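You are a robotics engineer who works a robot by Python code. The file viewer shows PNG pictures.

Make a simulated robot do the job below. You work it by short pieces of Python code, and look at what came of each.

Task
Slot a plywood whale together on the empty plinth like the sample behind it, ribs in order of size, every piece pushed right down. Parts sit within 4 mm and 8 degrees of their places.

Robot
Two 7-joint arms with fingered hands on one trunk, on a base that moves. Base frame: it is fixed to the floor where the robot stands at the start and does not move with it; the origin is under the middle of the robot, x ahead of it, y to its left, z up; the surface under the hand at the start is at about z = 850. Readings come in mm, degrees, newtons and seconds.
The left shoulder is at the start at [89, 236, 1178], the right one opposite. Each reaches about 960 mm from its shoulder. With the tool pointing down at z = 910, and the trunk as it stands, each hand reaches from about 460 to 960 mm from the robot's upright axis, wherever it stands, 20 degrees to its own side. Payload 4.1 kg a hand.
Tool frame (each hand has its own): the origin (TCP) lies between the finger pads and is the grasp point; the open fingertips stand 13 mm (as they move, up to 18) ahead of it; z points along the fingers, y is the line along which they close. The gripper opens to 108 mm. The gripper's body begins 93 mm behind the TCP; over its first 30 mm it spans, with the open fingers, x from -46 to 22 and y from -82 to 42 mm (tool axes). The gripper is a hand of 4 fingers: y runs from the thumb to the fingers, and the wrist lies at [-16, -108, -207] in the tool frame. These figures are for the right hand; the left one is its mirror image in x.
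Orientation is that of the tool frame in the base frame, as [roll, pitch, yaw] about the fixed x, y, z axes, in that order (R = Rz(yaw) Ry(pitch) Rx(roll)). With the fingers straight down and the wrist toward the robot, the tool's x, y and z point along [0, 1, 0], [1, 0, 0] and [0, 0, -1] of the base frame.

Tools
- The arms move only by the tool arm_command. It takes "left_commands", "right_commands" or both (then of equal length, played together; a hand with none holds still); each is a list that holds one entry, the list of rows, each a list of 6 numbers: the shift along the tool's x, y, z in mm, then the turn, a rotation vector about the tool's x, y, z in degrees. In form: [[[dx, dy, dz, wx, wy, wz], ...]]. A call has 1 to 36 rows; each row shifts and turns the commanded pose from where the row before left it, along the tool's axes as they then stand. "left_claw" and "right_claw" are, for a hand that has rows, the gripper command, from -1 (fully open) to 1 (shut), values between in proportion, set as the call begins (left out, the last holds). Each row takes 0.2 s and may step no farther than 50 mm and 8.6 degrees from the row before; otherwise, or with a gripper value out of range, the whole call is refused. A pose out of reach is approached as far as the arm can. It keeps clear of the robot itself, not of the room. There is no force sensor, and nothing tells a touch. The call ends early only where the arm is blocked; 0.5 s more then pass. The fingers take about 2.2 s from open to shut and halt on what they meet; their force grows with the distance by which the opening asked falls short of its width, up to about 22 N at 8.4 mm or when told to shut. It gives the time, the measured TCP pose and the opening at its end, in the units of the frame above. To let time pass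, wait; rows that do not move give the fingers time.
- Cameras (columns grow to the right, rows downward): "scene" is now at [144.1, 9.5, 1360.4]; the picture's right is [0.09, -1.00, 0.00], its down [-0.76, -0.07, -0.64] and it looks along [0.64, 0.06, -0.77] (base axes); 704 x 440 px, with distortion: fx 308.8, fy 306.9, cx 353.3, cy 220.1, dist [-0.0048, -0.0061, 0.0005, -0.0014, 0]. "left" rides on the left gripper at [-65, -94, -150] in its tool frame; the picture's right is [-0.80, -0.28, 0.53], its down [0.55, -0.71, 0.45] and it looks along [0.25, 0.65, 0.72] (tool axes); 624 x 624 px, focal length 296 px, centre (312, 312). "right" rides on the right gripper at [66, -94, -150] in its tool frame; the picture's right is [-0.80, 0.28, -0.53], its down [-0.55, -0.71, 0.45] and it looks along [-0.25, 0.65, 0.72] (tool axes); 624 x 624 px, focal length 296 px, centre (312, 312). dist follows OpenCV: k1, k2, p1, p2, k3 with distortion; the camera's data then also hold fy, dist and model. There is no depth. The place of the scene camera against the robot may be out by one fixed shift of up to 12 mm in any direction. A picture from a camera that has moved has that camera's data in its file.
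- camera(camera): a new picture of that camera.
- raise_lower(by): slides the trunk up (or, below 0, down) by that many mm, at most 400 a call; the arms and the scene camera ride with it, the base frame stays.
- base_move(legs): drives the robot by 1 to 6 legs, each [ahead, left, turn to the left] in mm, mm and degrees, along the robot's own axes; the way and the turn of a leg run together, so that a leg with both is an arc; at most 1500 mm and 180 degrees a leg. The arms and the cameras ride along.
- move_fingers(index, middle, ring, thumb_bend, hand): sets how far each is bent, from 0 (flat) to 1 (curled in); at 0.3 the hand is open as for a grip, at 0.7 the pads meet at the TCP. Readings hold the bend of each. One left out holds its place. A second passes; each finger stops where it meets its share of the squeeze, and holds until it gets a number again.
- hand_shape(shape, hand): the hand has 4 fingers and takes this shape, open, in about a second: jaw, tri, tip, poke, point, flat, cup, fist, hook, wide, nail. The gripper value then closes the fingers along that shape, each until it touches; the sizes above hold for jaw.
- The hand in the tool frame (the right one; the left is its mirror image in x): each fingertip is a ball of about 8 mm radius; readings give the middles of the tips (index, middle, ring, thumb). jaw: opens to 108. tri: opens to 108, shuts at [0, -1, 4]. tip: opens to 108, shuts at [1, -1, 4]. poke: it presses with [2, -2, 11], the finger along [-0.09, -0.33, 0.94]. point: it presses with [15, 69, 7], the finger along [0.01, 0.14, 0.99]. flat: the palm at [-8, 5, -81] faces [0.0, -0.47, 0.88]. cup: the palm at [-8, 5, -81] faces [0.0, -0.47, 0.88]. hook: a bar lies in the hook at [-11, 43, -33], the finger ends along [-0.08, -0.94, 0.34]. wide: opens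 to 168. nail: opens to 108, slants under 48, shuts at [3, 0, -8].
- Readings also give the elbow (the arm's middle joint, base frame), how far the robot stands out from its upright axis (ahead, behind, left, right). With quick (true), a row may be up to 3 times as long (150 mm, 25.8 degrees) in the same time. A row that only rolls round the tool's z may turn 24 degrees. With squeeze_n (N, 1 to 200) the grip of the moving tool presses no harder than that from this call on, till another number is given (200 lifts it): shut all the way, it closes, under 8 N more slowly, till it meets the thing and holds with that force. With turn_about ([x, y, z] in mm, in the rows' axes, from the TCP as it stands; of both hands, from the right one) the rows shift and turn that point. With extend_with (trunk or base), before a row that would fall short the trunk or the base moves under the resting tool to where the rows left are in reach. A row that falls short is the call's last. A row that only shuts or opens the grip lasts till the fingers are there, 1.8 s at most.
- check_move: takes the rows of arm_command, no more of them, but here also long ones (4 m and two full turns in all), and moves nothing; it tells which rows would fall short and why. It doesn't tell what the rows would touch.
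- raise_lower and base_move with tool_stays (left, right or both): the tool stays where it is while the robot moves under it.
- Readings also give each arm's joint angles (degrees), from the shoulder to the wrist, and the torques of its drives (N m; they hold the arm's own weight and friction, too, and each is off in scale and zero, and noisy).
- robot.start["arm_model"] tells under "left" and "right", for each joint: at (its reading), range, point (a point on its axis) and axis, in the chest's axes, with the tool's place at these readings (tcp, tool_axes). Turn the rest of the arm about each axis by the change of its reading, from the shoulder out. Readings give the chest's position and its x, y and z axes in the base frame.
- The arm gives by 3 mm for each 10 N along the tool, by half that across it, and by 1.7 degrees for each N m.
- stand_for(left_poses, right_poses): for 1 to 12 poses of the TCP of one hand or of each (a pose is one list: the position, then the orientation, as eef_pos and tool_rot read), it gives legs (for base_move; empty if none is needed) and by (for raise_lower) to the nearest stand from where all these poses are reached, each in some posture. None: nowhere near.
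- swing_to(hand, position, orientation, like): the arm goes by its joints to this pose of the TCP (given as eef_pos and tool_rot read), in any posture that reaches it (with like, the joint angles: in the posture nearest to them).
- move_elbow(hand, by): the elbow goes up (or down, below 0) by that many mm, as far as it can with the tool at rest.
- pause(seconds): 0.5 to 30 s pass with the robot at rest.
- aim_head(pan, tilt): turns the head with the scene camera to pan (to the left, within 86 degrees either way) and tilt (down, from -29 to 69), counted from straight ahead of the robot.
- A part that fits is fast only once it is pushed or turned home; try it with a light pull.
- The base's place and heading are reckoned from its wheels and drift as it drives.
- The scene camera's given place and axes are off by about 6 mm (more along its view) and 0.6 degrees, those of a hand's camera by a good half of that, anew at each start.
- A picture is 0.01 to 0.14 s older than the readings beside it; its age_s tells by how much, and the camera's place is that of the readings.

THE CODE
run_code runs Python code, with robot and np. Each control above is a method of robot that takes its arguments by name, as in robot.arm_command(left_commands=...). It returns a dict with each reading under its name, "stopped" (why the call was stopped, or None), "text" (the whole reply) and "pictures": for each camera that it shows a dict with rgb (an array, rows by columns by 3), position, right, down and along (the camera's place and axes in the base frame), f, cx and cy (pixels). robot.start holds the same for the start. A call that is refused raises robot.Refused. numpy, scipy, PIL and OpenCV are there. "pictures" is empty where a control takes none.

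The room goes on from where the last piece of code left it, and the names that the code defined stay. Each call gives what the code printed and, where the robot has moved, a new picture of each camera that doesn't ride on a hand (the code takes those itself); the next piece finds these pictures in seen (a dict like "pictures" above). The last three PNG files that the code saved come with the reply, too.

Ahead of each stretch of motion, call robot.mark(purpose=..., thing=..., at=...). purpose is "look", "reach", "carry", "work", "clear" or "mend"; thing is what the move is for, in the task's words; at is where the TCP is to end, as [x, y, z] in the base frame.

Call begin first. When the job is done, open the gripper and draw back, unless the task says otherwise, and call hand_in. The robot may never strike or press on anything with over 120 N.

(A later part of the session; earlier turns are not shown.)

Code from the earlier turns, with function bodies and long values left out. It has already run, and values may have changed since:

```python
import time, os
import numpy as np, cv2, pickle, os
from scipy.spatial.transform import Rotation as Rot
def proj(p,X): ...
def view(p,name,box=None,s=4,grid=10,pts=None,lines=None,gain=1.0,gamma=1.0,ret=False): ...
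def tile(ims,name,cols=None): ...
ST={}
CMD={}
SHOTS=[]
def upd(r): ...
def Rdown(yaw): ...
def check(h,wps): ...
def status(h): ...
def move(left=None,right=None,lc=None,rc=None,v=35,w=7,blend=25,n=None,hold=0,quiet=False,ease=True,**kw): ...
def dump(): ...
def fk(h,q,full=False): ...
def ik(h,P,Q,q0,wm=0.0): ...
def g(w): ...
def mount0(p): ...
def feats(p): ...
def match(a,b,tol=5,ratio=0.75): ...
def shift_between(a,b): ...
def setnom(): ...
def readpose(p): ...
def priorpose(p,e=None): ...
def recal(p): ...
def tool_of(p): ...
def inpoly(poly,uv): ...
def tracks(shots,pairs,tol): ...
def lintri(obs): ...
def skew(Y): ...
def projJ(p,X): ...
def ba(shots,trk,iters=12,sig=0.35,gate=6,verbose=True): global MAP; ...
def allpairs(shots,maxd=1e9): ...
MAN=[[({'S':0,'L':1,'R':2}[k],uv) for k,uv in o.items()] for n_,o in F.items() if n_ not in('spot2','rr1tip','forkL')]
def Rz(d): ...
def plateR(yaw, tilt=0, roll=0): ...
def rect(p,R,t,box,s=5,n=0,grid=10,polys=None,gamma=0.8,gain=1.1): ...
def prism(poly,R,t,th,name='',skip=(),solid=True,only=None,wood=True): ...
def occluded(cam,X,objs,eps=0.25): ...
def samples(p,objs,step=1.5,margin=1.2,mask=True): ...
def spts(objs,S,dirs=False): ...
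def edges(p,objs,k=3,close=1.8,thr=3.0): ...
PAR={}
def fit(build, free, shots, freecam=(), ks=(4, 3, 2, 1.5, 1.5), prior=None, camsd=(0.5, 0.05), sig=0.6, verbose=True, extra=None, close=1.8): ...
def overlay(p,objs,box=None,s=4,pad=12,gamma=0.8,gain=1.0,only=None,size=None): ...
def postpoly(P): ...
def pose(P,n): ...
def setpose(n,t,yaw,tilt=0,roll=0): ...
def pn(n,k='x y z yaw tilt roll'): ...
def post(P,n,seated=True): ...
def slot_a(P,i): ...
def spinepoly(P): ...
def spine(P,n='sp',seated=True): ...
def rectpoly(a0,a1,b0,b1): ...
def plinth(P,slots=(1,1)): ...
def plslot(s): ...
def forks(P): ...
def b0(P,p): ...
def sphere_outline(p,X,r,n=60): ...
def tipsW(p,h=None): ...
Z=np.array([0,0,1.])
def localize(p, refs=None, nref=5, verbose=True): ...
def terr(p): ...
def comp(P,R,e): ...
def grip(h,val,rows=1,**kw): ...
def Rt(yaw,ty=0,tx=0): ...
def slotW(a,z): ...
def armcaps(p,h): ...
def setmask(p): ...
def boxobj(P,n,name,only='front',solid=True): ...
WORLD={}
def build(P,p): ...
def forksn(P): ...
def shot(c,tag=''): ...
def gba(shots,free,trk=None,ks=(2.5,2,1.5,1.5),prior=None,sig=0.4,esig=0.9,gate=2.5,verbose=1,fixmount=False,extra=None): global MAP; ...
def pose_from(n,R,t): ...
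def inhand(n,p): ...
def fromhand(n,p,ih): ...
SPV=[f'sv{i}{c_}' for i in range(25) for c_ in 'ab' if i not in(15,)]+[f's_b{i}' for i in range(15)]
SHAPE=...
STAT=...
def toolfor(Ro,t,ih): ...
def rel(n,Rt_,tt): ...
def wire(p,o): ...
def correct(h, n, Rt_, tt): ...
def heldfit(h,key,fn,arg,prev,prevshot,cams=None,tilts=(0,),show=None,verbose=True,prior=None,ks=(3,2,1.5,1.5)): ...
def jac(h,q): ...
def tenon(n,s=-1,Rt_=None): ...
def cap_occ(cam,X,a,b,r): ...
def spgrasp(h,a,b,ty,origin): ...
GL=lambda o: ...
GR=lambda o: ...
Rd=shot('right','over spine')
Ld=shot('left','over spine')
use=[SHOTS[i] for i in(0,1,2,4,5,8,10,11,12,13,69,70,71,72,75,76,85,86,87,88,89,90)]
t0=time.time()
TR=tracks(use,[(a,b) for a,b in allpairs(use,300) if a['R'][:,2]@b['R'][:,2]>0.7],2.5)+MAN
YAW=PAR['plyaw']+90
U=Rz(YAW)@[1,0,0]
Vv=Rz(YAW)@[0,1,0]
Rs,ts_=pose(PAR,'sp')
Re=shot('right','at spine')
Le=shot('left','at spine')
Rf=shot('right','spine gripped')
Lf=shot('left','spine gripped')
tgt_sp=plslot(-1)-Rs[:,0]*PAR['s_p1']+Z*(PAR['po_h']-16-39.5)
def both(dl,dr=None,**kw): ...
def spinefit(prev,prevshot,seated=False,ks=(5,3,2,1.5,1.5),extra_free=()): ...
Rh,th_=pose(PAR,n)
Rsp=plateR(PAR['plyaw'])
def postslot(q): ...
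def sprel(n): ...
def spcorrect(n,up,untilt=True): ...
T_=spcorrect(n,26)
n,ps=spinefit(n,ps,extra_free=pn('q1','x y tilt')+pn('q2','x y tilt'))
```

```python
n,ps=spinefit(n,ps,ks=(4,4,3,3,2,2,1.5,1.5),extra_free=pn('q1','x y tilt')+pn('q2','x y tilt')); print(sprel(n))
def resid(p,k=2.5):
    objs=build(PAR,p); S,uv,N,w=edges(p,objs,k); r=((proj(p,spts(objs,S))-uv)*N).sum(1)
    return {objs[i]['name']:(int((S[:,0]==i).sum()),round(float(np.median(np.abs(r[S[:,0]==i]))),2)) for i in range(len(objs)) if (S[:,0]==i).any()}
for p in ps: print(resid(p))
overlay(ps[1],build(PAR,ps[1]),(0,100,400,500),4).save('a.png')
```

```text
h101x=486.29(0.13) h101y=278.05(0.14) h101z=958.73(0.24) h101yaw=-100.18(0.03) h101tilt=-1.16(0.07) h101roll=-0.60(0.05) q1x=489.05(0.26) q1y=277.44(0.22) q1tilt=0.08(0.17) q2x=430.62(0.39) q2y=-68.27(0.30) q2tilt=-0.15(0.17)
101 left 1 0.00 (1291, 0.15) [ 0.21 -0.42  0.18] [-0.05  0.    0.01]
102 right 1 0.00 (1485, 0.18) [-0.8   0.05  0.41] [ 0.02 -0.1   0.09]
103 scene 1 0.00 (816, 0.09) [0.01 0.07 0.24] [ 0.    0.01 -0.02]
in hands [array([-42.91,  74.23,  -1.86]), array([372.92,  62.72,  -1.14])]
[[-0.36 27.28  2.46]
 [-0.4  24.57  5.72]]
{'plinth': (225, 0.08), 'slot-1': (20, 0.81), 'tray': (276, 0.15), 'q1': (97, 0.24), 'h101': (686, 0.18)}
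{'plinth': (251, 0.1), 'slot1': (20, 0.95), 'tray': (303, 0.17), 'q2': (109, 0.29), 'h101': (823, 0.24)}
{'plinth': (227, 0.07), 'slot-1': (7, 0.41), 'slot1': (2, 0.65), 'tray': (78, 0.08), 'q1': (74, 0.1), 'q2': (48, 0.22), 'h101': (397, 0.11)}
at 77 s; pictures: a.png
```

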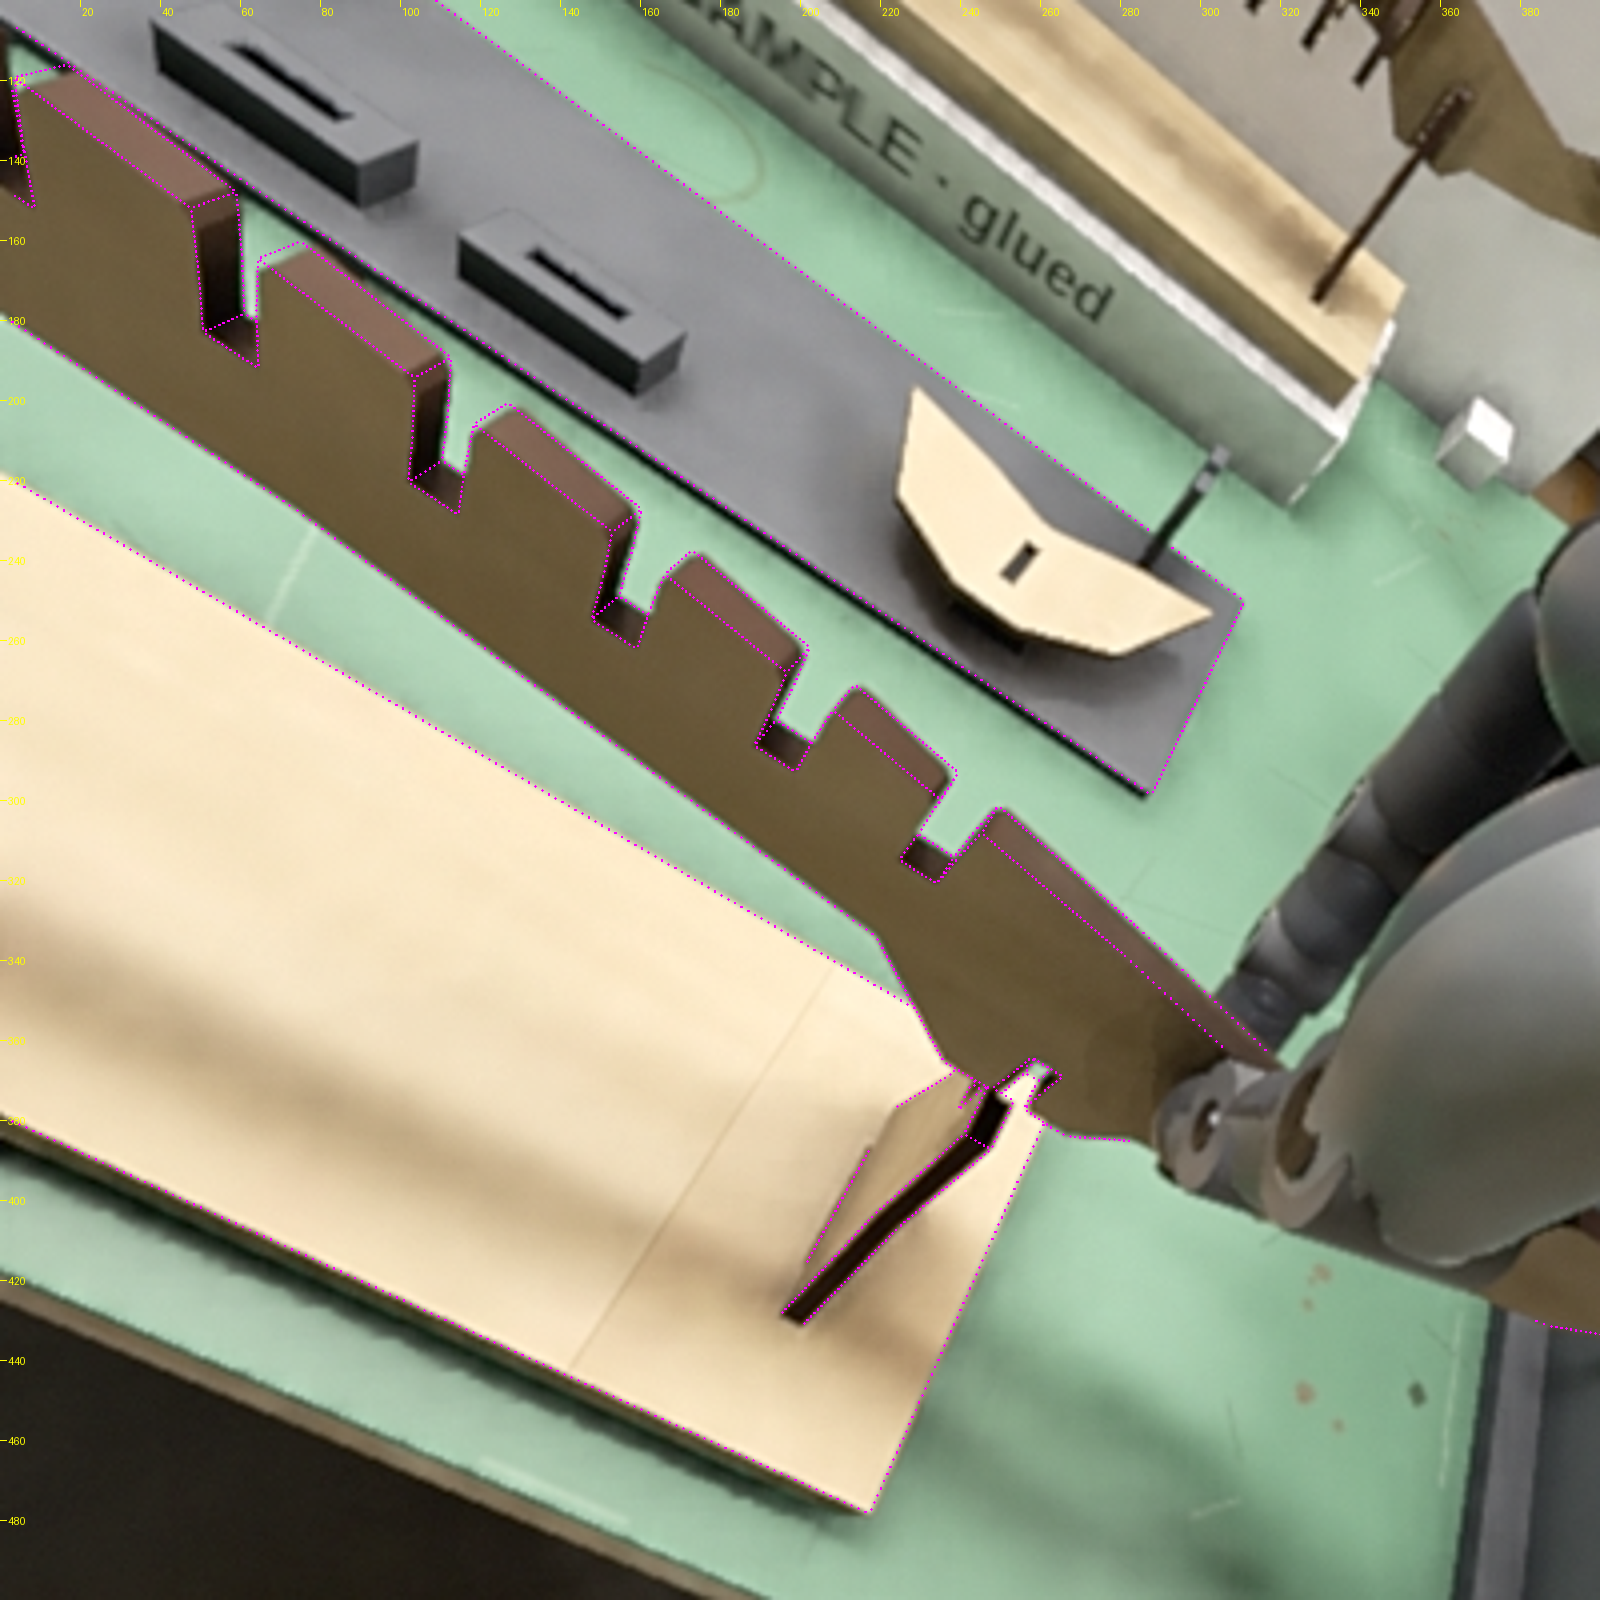

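```python
PAR.update(s_f=0.78,s_m=4.1)
use=[SHOTS[i] for i in(5,8,71,72,88,89,95,96,97)]+ps
gba(use,pn(n)+pn('h95')+SPV+'s_f s_m s_w s_d th s_p1 s_p2 s_a0 s_a1'.split()+pn('q1','x y tilt')+pn('q2','x y tilt'),ks=(2,1.5,1.5,1.2),fixmount=True,prior={'s_f':(0.78,0.1)},verbose=1)
print(sprel(n))
T_=spcorrect(n,20,untilt=False)
move(**{h:[(T_[h][0]+Z*3,T_[h][1]),T_[h]] for h in T_},n=4,blend=0,ease=False)
n,ps=spinefit(n,ps,ks=(4,3,2,2,1.5,1.5)); print(sprel(n))
```

```text
h101x=486.40(0.14) h101y=278.08(0.16) h101z=958.73(0.26) h101yaw=-100.15(0.04) h101tilt=-1.04(0.08) h101roll=-0.63(0.07) h95x=778.05(0.13) h95y=248.11(0.17) h95z=906.01(0.27) h95yaw=-99.72(0.04) h95tilt=-1.71(0.09) h95roll=0.42(0.07) s_f=0.87(0.01) s_m=4.45(0.04) s_w=3.15(0.02) s_d=15.92(0.05) th=5.66(0.03) s_p1=-0.78(0.41) s_p2=349.77(0.23) s_a0=-56.47(0.09) s_a1=-28.49(0.08) q1x=489.10(0.23) q1y=277.45(0.22) q1tilt=0.10(0.18) q2x=430.73(0.37) q2y=-68.22(0.28) q2tilt=-0.15(0.17)
[[-0.54 27.29  2.46]
 [-0.52 24.37  5.57]]
left t=78.1 pos [ 500.1  318.7 1025.7] rot [178.4  15.   80. ] err [ 0.92 -0.04  0.15] [-0.11  0.19  0.02] w=0.8
right t=78.1 pos [ 431.7  -91.9 1013.4] rot [178.3  -0.1  80. ] err [ 1.62 -1.45  0.9 ] [-0.28  0.26 -0.46] w=4.1
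h104x=488.64(0.12) h104y=276.87(0.11) h104z=951.65(0.22) h104yaw=-99.41(0.03) h104tilt=-1.34(0.07) h104roll=-0.13(0.05)
104 left 1 0.00 (1305, 0.17) [-0.23 -0.34 -0.18] [-0.02 -0.07  0.03]
105 right 1 0.00 (1518, 0.17) [-1.47  0.09  0.66] [0.02 0.04 0.07]
106 scene 1 0.00 (861, 0.1) [-0.07  0.1   0.25] [ 0.    0.01 -0.02]
in hands [array([-42.98,  74.15,  -1.96]), array([373.03,  62.95,  -0.97])]
[[ 0.06 20.2  -0.07]
 [ 0.12 20.34 -1.53]]
at 78 s; pictures: scene
```

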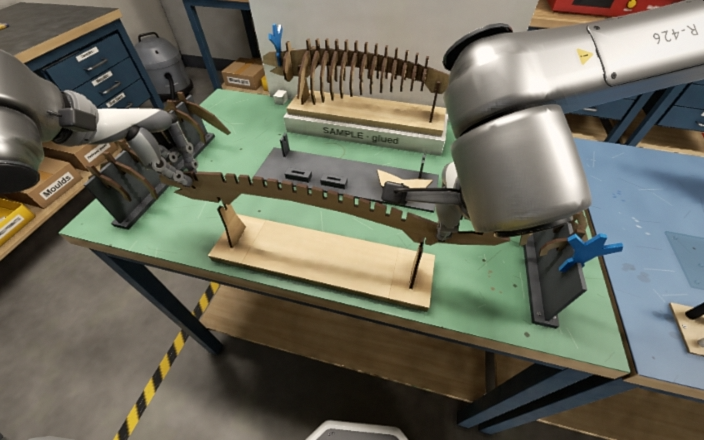

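```python
T_=spcorrect(n,3,untilt=False)
move(**{h:[(T_[h][0]+Z*12,T_[h][1]),T_[h]] for h in T_},n=4,blend=0)
n,ps=spinefit(n,ps,ks=(4,3,2,2,1.5,1.5)); d=sprel(n); print(d)
if np.abs(d[:,[0,2]]).max()<1.2 and d[:,1].max()<5:
    robot.mark(purpose='work',thing='spine',at=[float(x) for x in CMD['right'][0]-Z*19])
    T1=spcorrect(n,1.5,untilt=False); T_=spcorrect(n,-19,untilt=False)
    move(**{h:[T1[h],T_[h]] for h in T_},n=7,blend=0)
    n,ps=spinefit(n,ps,seated=True,ks=(5,4,3,2,2,1.5,1.5)); d=sprel(n); print(d)
tile([overlay(ps[0],build(PAR,ps[0]),(280,290,480,460),4.5),overlay(ps[1],build(PAR,ps[1]),(144,290,344,460),4.5)],'a.png')
```

```text
left t=79.4 pos [ 497.2  319.4 1008.4] rot [178.3  15.   80. ] err [-2.11  0.59  0.03] [-0.12  0.09  0.05] w=0.8
right t=79.4 pos [429.  -91.4 995.9] rot [178.3  -0.1  80. ] err [ 0.51 -1.31  0.75] [-0.28  0.26 -0.46] w=3.1
h107x=487.50(0.12) h107y=277.38(0.12) h107z=934.91(0.23) h107yaw=-99.39(0.03) h107tilt=-0.83(0.07) h107roll=-0.30(0.06)
107 left 1 0.00 (1310, 0.16) [0.56 0.05 0.43] [-0.   -0.01  0.01]
108 right 1 0.00 (1509, 0.18) [-0.61  0.34  0.06] [ 0.02 -0.05  0.12]
109 scene 1 0.00 (838, 0.1) [-0.   -0.03  0.15] [ 0.    0.01 -0.  ]
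in hands [array([-43.05,  74.06,  -2.03]), array([373.1 ,  63.19,  -0.93])]
[[-0.18  3.47  1.35]
 [-0.12  2.61 -0.22]]
at 79 s; pictures: scene, a.png
```

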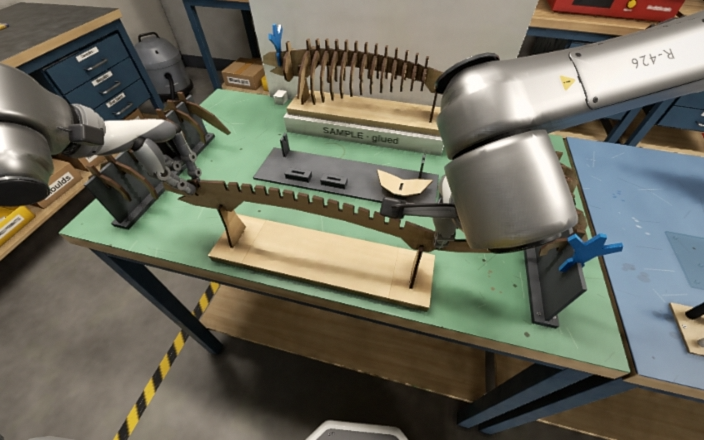

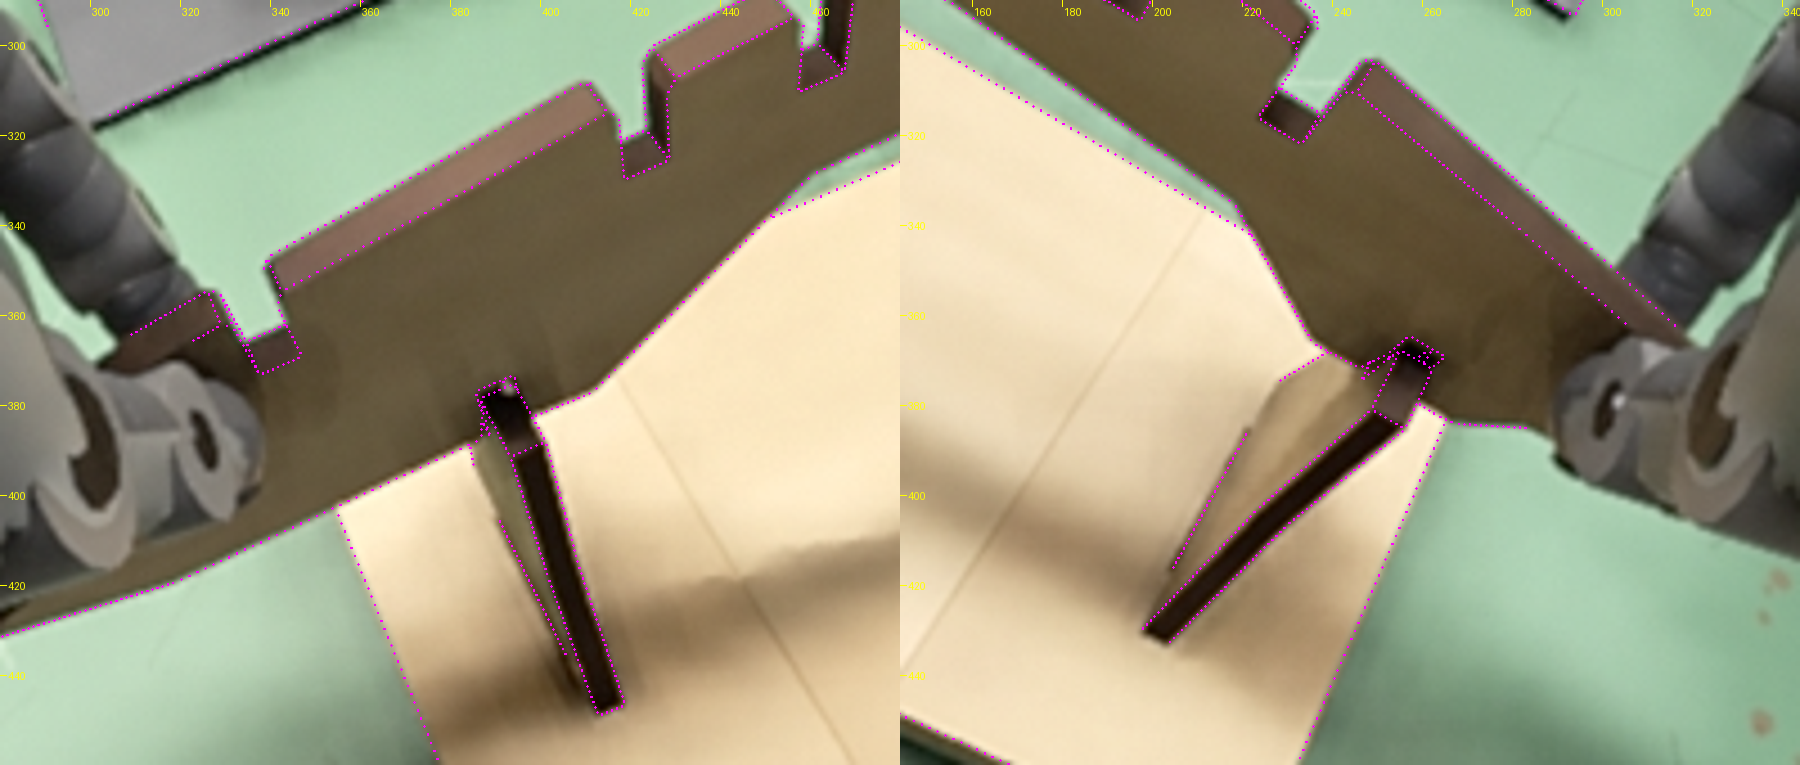

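```python
robot.mark(purpose='work',thing='spine',at=[float(x) for x in CMD['right'][0]-Z*21])
T1=spcorrect(n,2,untilt=False); T_=spcorrect(n,-19,untilt=False)
for T__ in(T1,T_): T__['left']=(T__['left'][0]-U*0.4,T__['left'][1])
move(**{h:[T1[h]] for h in T_},n=1,quiet=True) if False else None
move(**{h:[T1[h],(T1[h][0]-Z*1.5,T1[h][1]),T_[h]] for h in T_},n=8,blend=0)
n,ps=spinefit(n,ps,seated=True,ks=(5,4,3,2,2,1.5,1.5)); d=sprel(n); print(d)
tile([overlay(ps[0],build(PAR,ps[0]),(280,290,480,460),4.5),overlay(ps[1],build(PAR,ps[1]),(144,290,344,460),4.5)],'a.png')
```

```text
left t=81.5 pos [500.1 318.9 983.5] rot [178.3  15.   80. ] err [-0.3   0.43 -2.29] [-0.12  0.09  0.05] w=0.8
right t=81.5 pos [428.9 -91.6 975.3] rot [178.3  -0.1  80. ] err [ 0.76 -1.42  1.7 ] [-0.28  0.26 -0.46] w=2.7
h110x=488.59(0.12) h110y=276.74(0.11) h110z=916.01(0.22) h110yaw=-99.69(0.03) h110tilt=-1.44(0.07) h110roll=0.08(0.05)
110 left 1 0.00 (1269, 0.19) [-0.42 -0.44  0.9 ] [-0.08  0.03 -0.02]
111 right 1 0.00 (1514, 0.19) [-0.8   0.18  0.53] [-0.05  0.02  0.09]
112 scene 1 0.00 (791, 0.11) [-0.05  0.18 -0.01] [-0.01 -0.    0.02]
in hands [array([-42.26,  68.93,  -2.14]), array([373.26,  58.83,  -1.3 ])]
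[[  0.12 -15.44  -0.09]
 [  0.18 -13.97   0.17]]
at 82 s; pictures: scene, a.png
```

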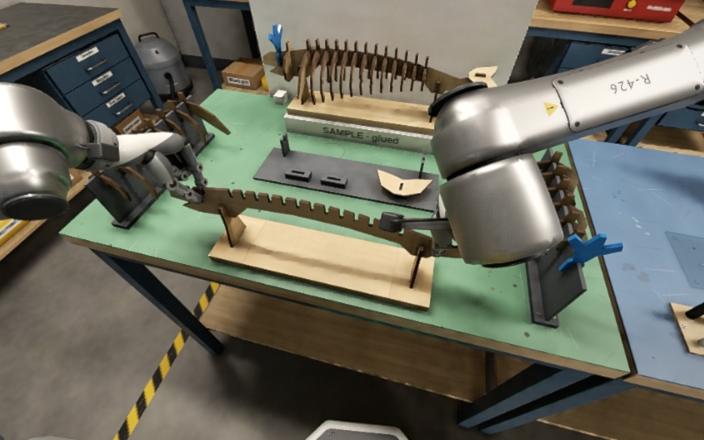

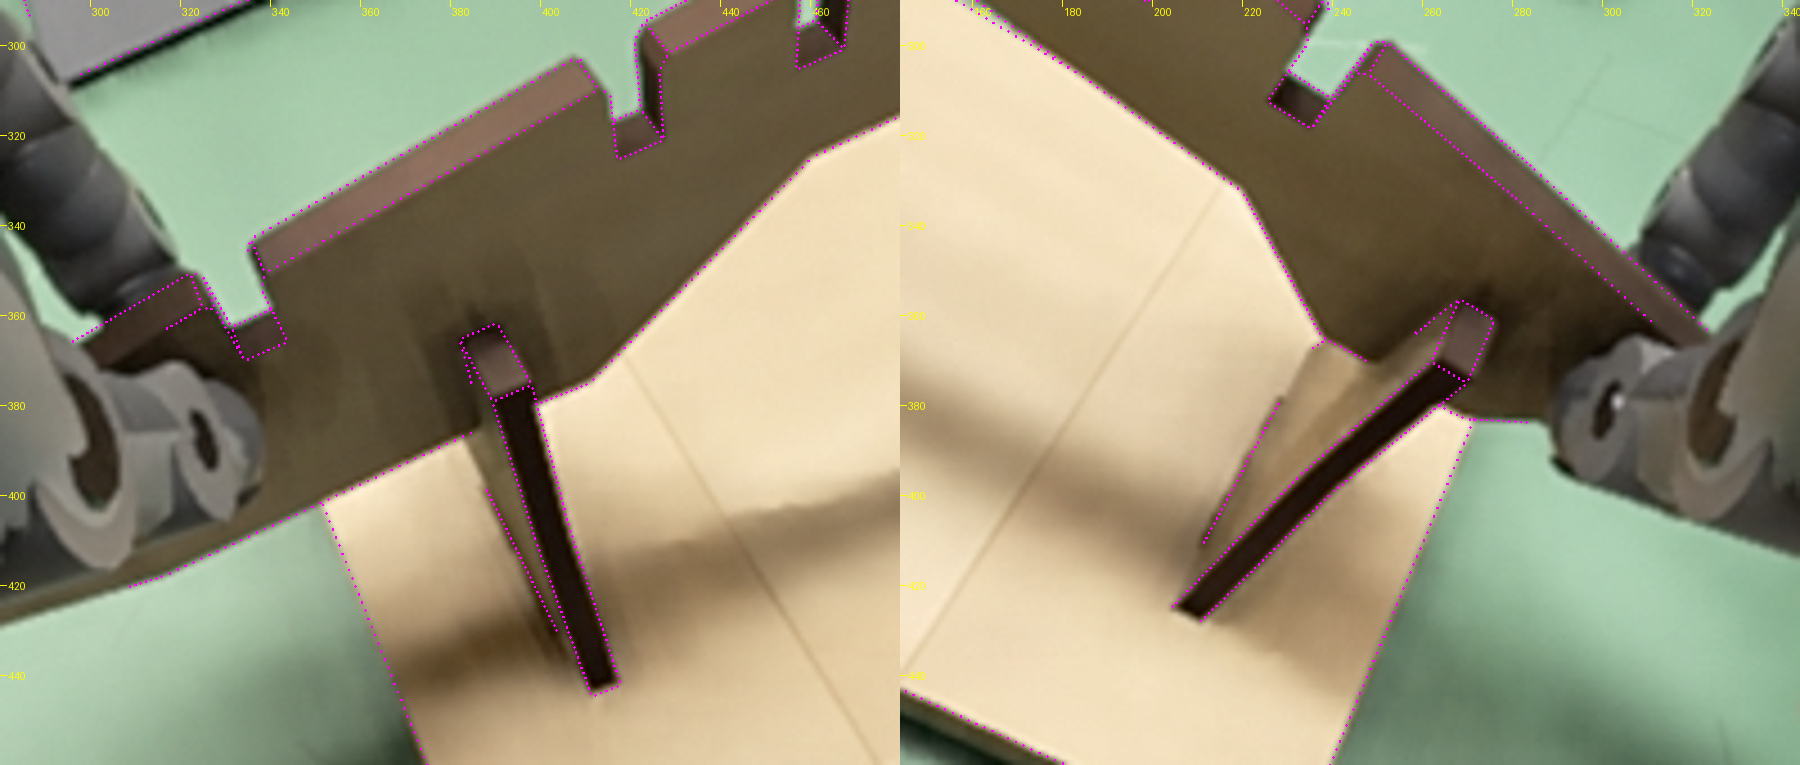

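```python
a=np.array([890.9,259.8,922.]); b=np.array([820.4,-148.,923.]); cen=(a+b)/2+U*55
PAR.update(smx=cen[0],smy=cen[1],smz=922.,smyaw=-99.65,sm_l=210.4,sm_w=55.3,sm_h=20)
setpose('ss',cen+Vv*174.6+Z*(916-872.65),-99.65)
def bs(P,p):
    R,t=pose(P,'ss'); o=[boxobj(P,'sm','samp'),spine(P,'ss')]
    o[1]['E']=np.array([e for e in o[1]['E'] if min(e%len(o[1]['poly']))>=93 or max(e%len(o[1]['poly']))<=3])
    o.append(prism(rectpoly(-70,70,-20,130),plateR(P['ssyaw']+90),t+R[:,0]*169,292,'ribs',only='none'))
    return o
sh=[SHOTS[i] for i in(0,1,2,4,5,71,88,89,91,92,95,96)]
fit(bs,pn('sm','x y z yaw')+pn('ss','x y z yaw roll'),sh,ks=(6,4,3,2,1.5))
print('sample spine over plinth',PAR['ssz']-PAR['smz'],'mine',PAR[n+'z']-PAR['plz'])
tile([overlay(SHOTS[89],bs(PAR,0),(120,40,420,340),3),overlay(SHOTS[88],bs(PAR,0),(240,40,540,340),3)],'a.png')
```

```text
smx=911.88(0.08) smy=47.51(0.05) smz=923.61(0.07) smyaw=-99.66(0.01) ssx=942.14(0.13) ssy=219.60(0.05) ssz=965.76(0.06) ssyaw=-99.66(0.03) ssroll=0.06(0.01)
  n,med {0: (165, 0.13), 1: (221, 0.14), 2: (186, 0.12), 4: (250, 0.11), 5: (180, 0.07), 71: (189, 0.14), 88: (343, 0.15), 89: (294, 0.12), 91: (390, 0.1), 92: (321, 0.1), 95: (276, 0.12), 96: (367, 0.12)}
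sample spine over plinth 42.15170215554201 mine 43.35971076839951
at 82 s; pictures: a.png
```

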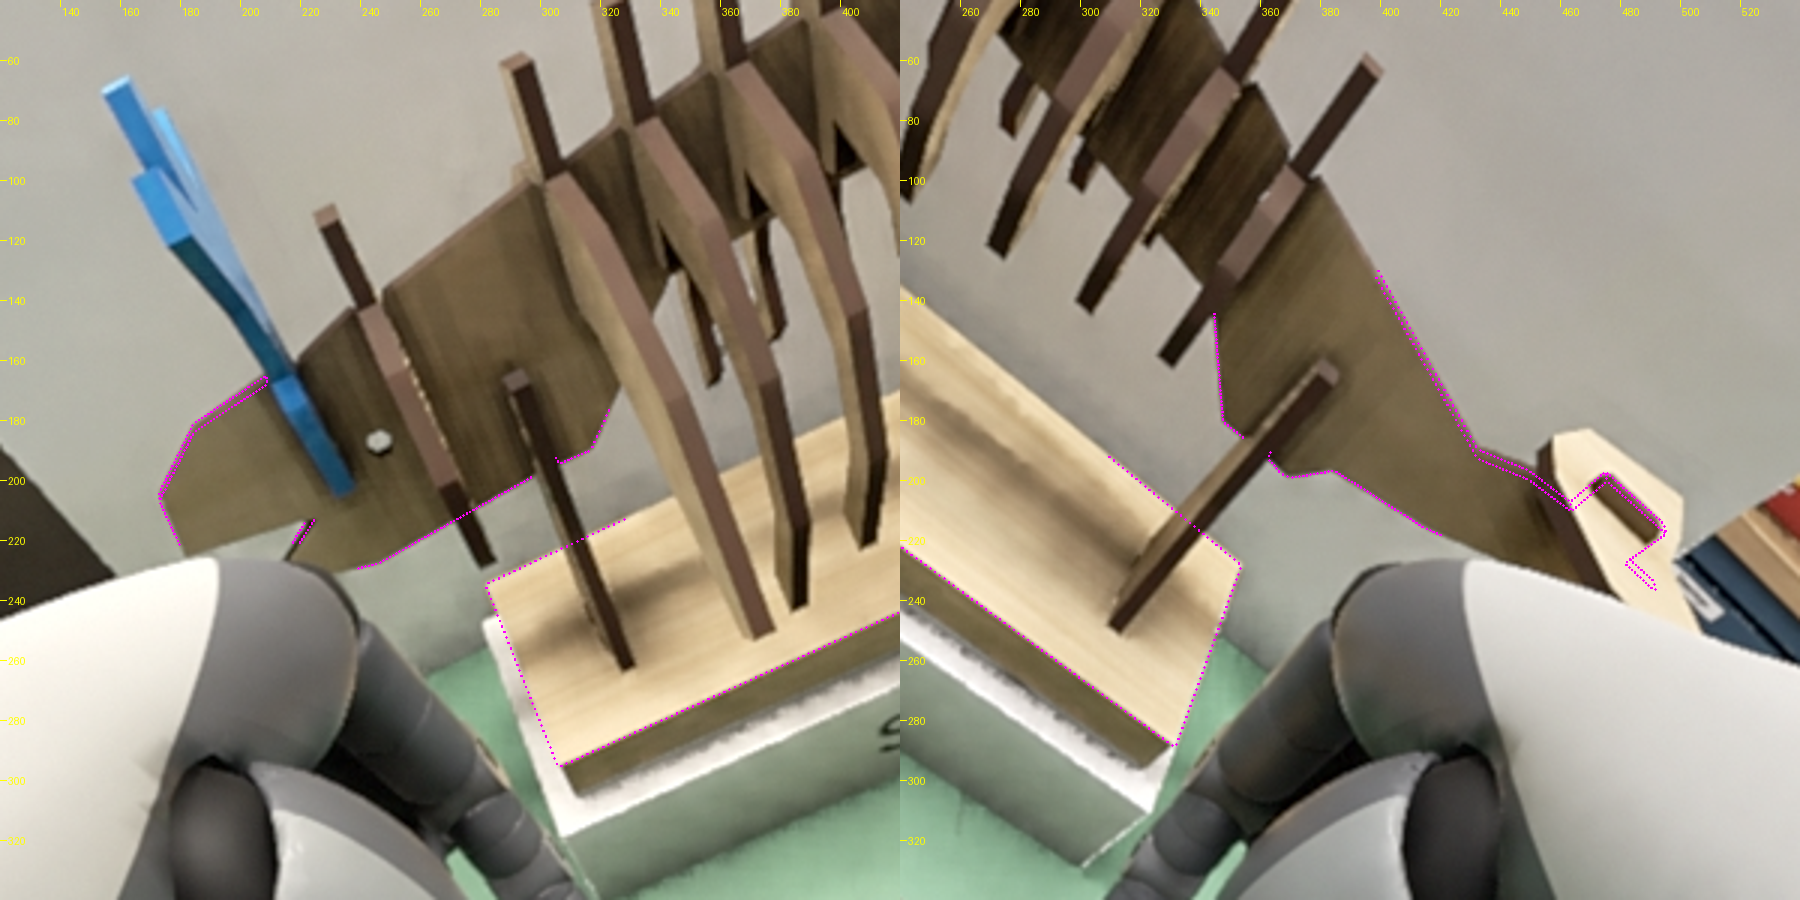

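```python
both([-Z*0.5,-Z*6],n=4,blend=0,squeeze_n=14,hold=1)
n,ps=spinefit(n,ps,seated=True,ks=(5,4,3,2,2,1.5,1.5),extra_free=pn('q1','x y z tilt')+pn('q2','x y z tilt')); d=sprel(n); print(d,PAR[n+'z']-PAR['plz'],terr(ps[0]),terr(ps[1]))
```

```text
left t=83.0 pos [500.  318.9 982.1] rot [178.2  15.   80.1] err [-0.4   0.43  2.31] [-0.14 -0.    0.17] w=0.5
right t=83.0 pos [427.2 -91.3 972.7] rot [177.9  -0.1  80. ] err [-0.94 -1.12  5.1 ] [-0.34 -0.14 -0.46] w=4.0
h113x=489.20(0.13) h113y=277.26(0.13) h113z=915.93(0.23) h113yaw=-99.75(0.03) h113tilt=-0.52(0.07) h113roll=0.06(0.05) q1x=489.73(0.29) q1y=277.56(0.19) q1z=871.85(0.69) q1tilt=0.22(0.14) q2x=431.44(0.76) q2y=-68.73(0.50) q2z=871.72(1.43) q2tilt=-0.28(0.14)
113 left 1 0.00 (1252, 0.18) [-0.14 -0.24  0.07] [-0.03 -0.06 -0.02]
114 right 1 0.00 (1532, 0.19) [-0.32  0.04  0.5 ] [0.02 0.09 0.02]
115 scene 1 0.00 (765, 0.1) [-0.09 -0.14  0.04] [ 0.    0.01 -0.  ]
in hands [array([-42.08,  67.62,  -2.43]), array([373.4 ,  56.91,  -0.92])]
[[ -0.1  -14.21   0.39]
 [ -0.62 -13.68   1.17]] 43.274012422477426 (array([-1.07, -0.19,  3.69]), array([-0.14, -0.14,  0.1 ])) (array([-0.74, -0.75,  5.64]), array([-0.27, -0.  , -0.27]))
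at 83 s; pictures: scene
```

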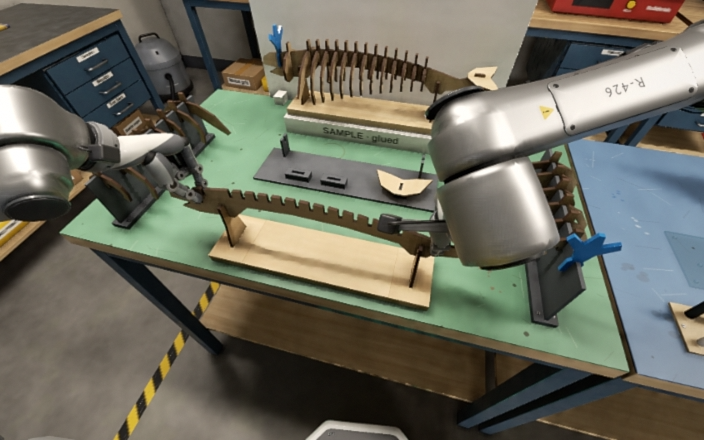

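```python
NSP=n; PSP=ps
def rack(P,n):
    R=plateR(P[n+'yaw']); t=np.array([P[n+'x'],P[n+'y'],P[n+'z']]); H=P[n+'z']-P['tab']-P['rk_bh']
    w=prism(rectpoly(P[n+'_a0'],P[n+'_a1'],-H,0),R,t,P['rk_th'],n,skip=(0,))
    b=prism(rectpoly(P[n+'_a0'],P[n+'_a1'],-P['rk_bw'],P['rk_bw']),Rz(P[n+'yaw']),t-Z*(H+P['rk_bh']/2),P['rk_bh'],n+'base',only='front')
    return [w,b]
PAR.update(tab=852.7,rk_bh=8,rk_bw=14,rk_th=5.6,klx=540,kly=539,klz=976,klyaw=-12,kl_a0=-30,kl_a1=320,krx=652.5,kry=-336,krz=976,kryaw=-12,kr_a0=-300,kr_a1=50)
br=lambda P,p:rack(P,'kl')+rack(P,'kr')
ims=[overlay(SHOTS[i],br(PAR,0),box,s) for i,box,s in((0,(70,80,250,240),3.4),(0,(480,130,640,340),2.7),(69,(280,0,480,160),3),(69,(80,420,400,624),1.95),(71,(370,440,530,624),3),(5,(30,420,230,624),2.8))]
tile(ims,'a.png',3)
tile([view(SHOTS[i],'',None,0.75,100,ret=True) for i in(12,75,85,86,98,99,8,72)],'b.png',4)
```

```text
at 83 s; pictures: a.png, b.png
```

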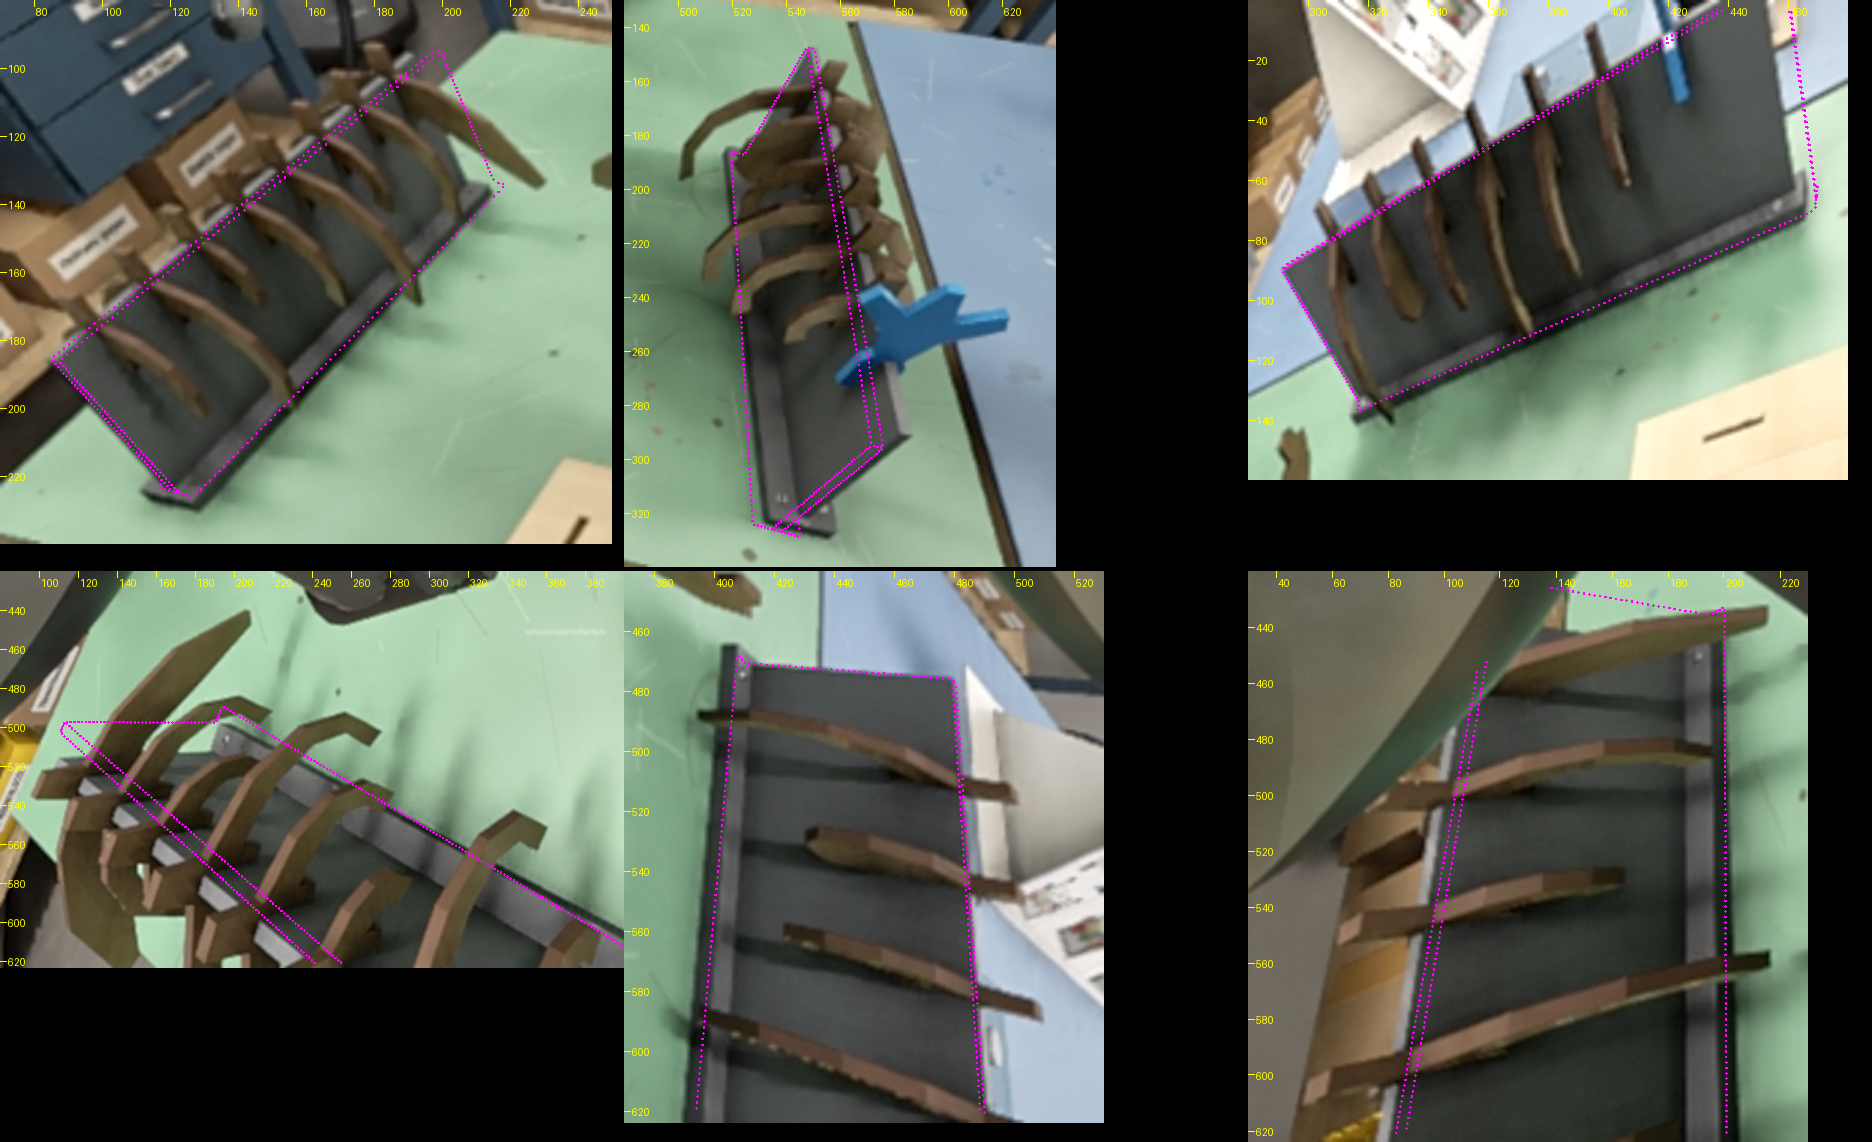

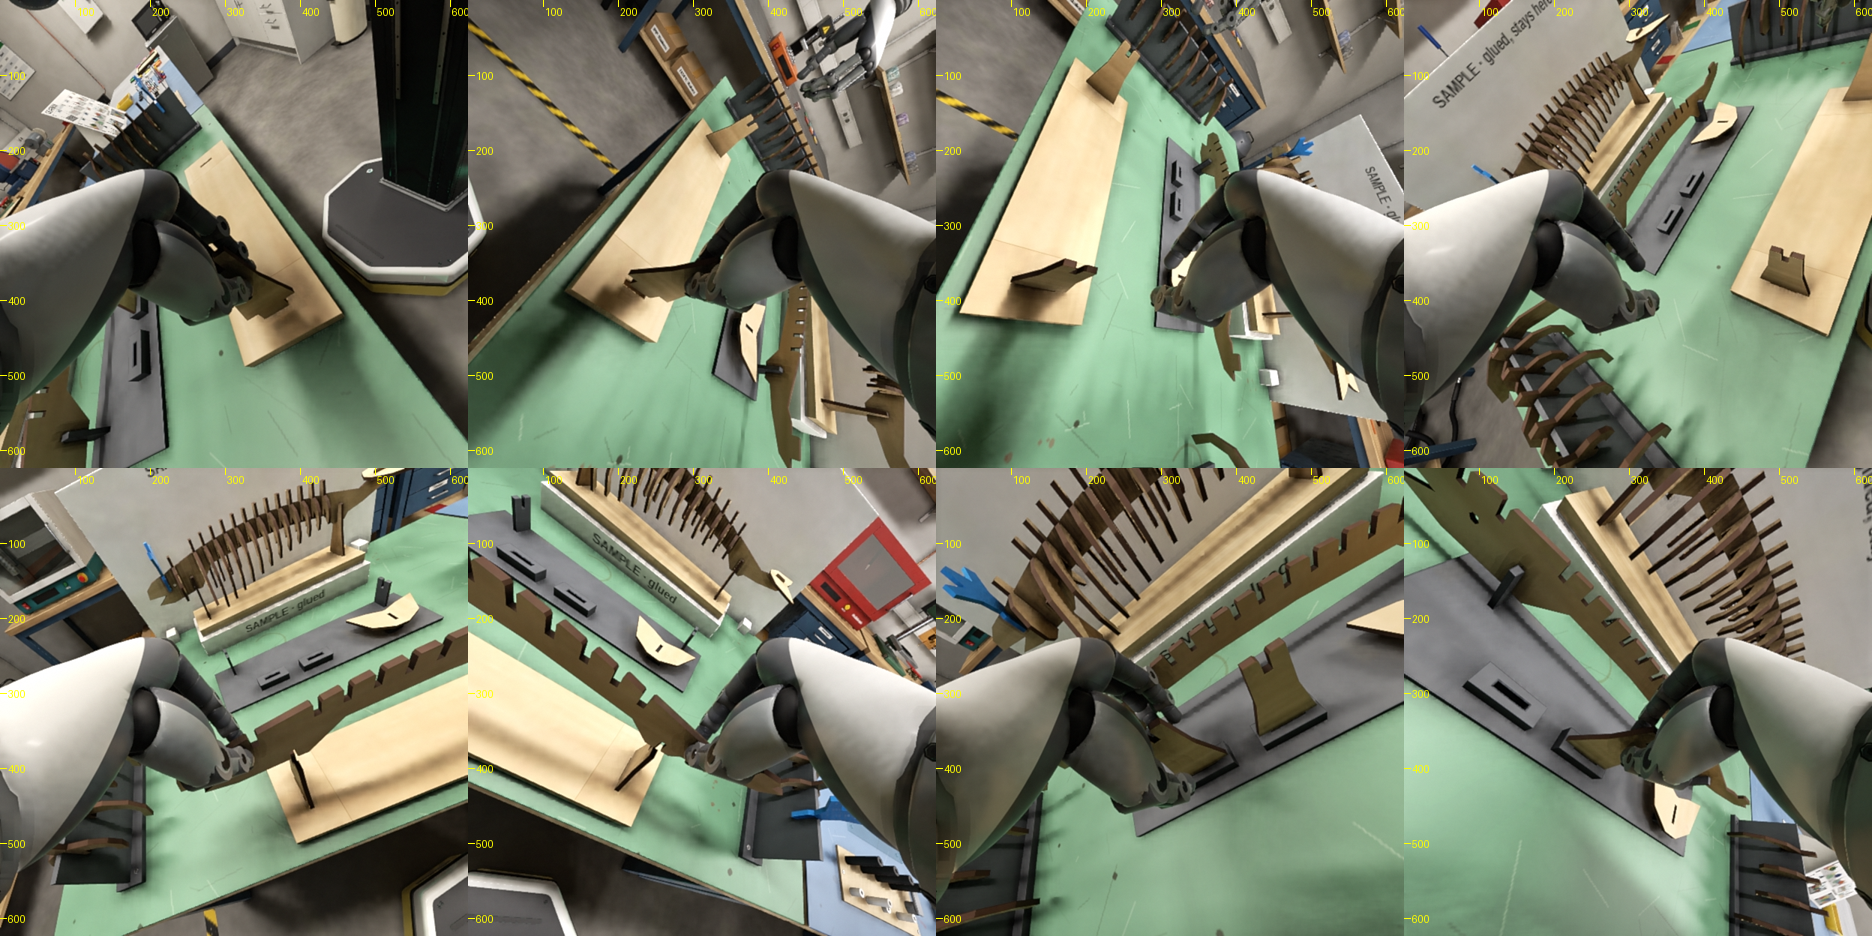

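```python
def rack(P,n):
    R=plateR(P[n+'yaw']); t=np.array([P[n+'x'],P[n+'y'],P[n+'z']]); H=P[n+'z']-P['tab']-P['rk_bh']
    w=prism(rectpoly(-P['rk_l'],P['rk_l'],-H,0),R,t,P['rk_th'],n,skip=(0,))
    b=prism(rectpoly(-P['rk_bl'],P['rk_bl'],-P['rk_bw'],P['rk_bw']),Rz(P[n+'yaw']),t-Z*(H+P['rk_bh']/2),P['rk_bh'],n+'base',only='front')
    return [w,b]
a=np.array([510.9,544.9,976.])+U*168; b=np.array([701.,-345.2,976])-U*168
PAR.update(rk_l=168,rk_bl=172,rk_bw=17,klx=a[0],kly=a[1],klyaw=-9.65,krx=b[0],kry=b[1],kryaw=-9.65)
sh=[SHOTS[i] for i in(0,1,2,4,5,8,10,12,69,71,72,75,85,86,88,89,98,101,102)]
fr=pn('kl','x y z yaw')+pn('kr','x y z yaw')+'rk_l rk_bl rk_bw rk_bh rk_th'.split()
fit(br,fr,sh,ks=(7,5,4,3,2,1.5))
ims=[overlay(SHOTS[i],br(PAR,0),box,s) for i,box,s in((0,(70,80,250,240),2.4),(0,(480,130,640,340),1.9),(69,(80,420,400,624),1.4),(102,(340,420,520,560),2.5))]
tile(ims,'a.png',4)
Rss,tss=pose(PAR,'ss'); Rr=plateR(PAR['ssyaw']+90)
def sampT(i): return tss+Rss[:,0]*slot_a(PAR,i)+Z*(PAR['s_b%d'%i]+16)
print(Rr)
tile([rect(SHOTS[j],Rr,sampT(i),box,5,n=nn,gamma=0.6) for j,i,nn,box in((2,0,2.8,(-50,-60,50,80)),(2,1,2.8,(-70,-100,30,40)),(2,2,2.8,(-130,-110,20,30)))],'b.png')
tile([rect(SHOTS[j],Rr,sampT(i),(-90,-120,20,35),4.2,n=nn,gamma=0.6) for j,i,nn in((88,3,2.8),(88,8,2.8),(89,8,-2.8),(4,14,-2.8))],'c.png')
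```

```text
klx=676.98(0.05) kly=516.59(0.05) klz=975.47(0.06) klyaw=-9.76(0.01) krx=534.97(0.04) kry=-317.53(0.07) krz=975.63(0.05) kryaw=-9.68(0.02) rk_l=170.76(0.04) rk_bl=174.43(0.08) rk_bw=17.34(0.08) rk_bh=9.47(0.07) rk_th=0.00(0.05)
  n,med {0: (571, 0.26), 1: (189, 0.41), 2: (217, 0.12), 4: (234, 0.14), 5: (223, 0.28), 8: (80, 0.16), 10: (288, 0.13), 12: (244, 0.36), 69: (585, 0.26), 71: (242, 0.28), 72: (252, 0.19), 75: (197, 0.4), 85: (274, 0.34), 86: (401, 0.14), 88: (141, 0.5), 89: (84, 0.18), 98: (208, 0.22), 101: (208, 0.16), 102: (221, 0.27)}
[[ 0.99  0.   -0.17]
 [-0.17  0.   -0.99]
 [ 0.    1.    0.  ]]
at 83 s; pictures: a.png, c.png
```

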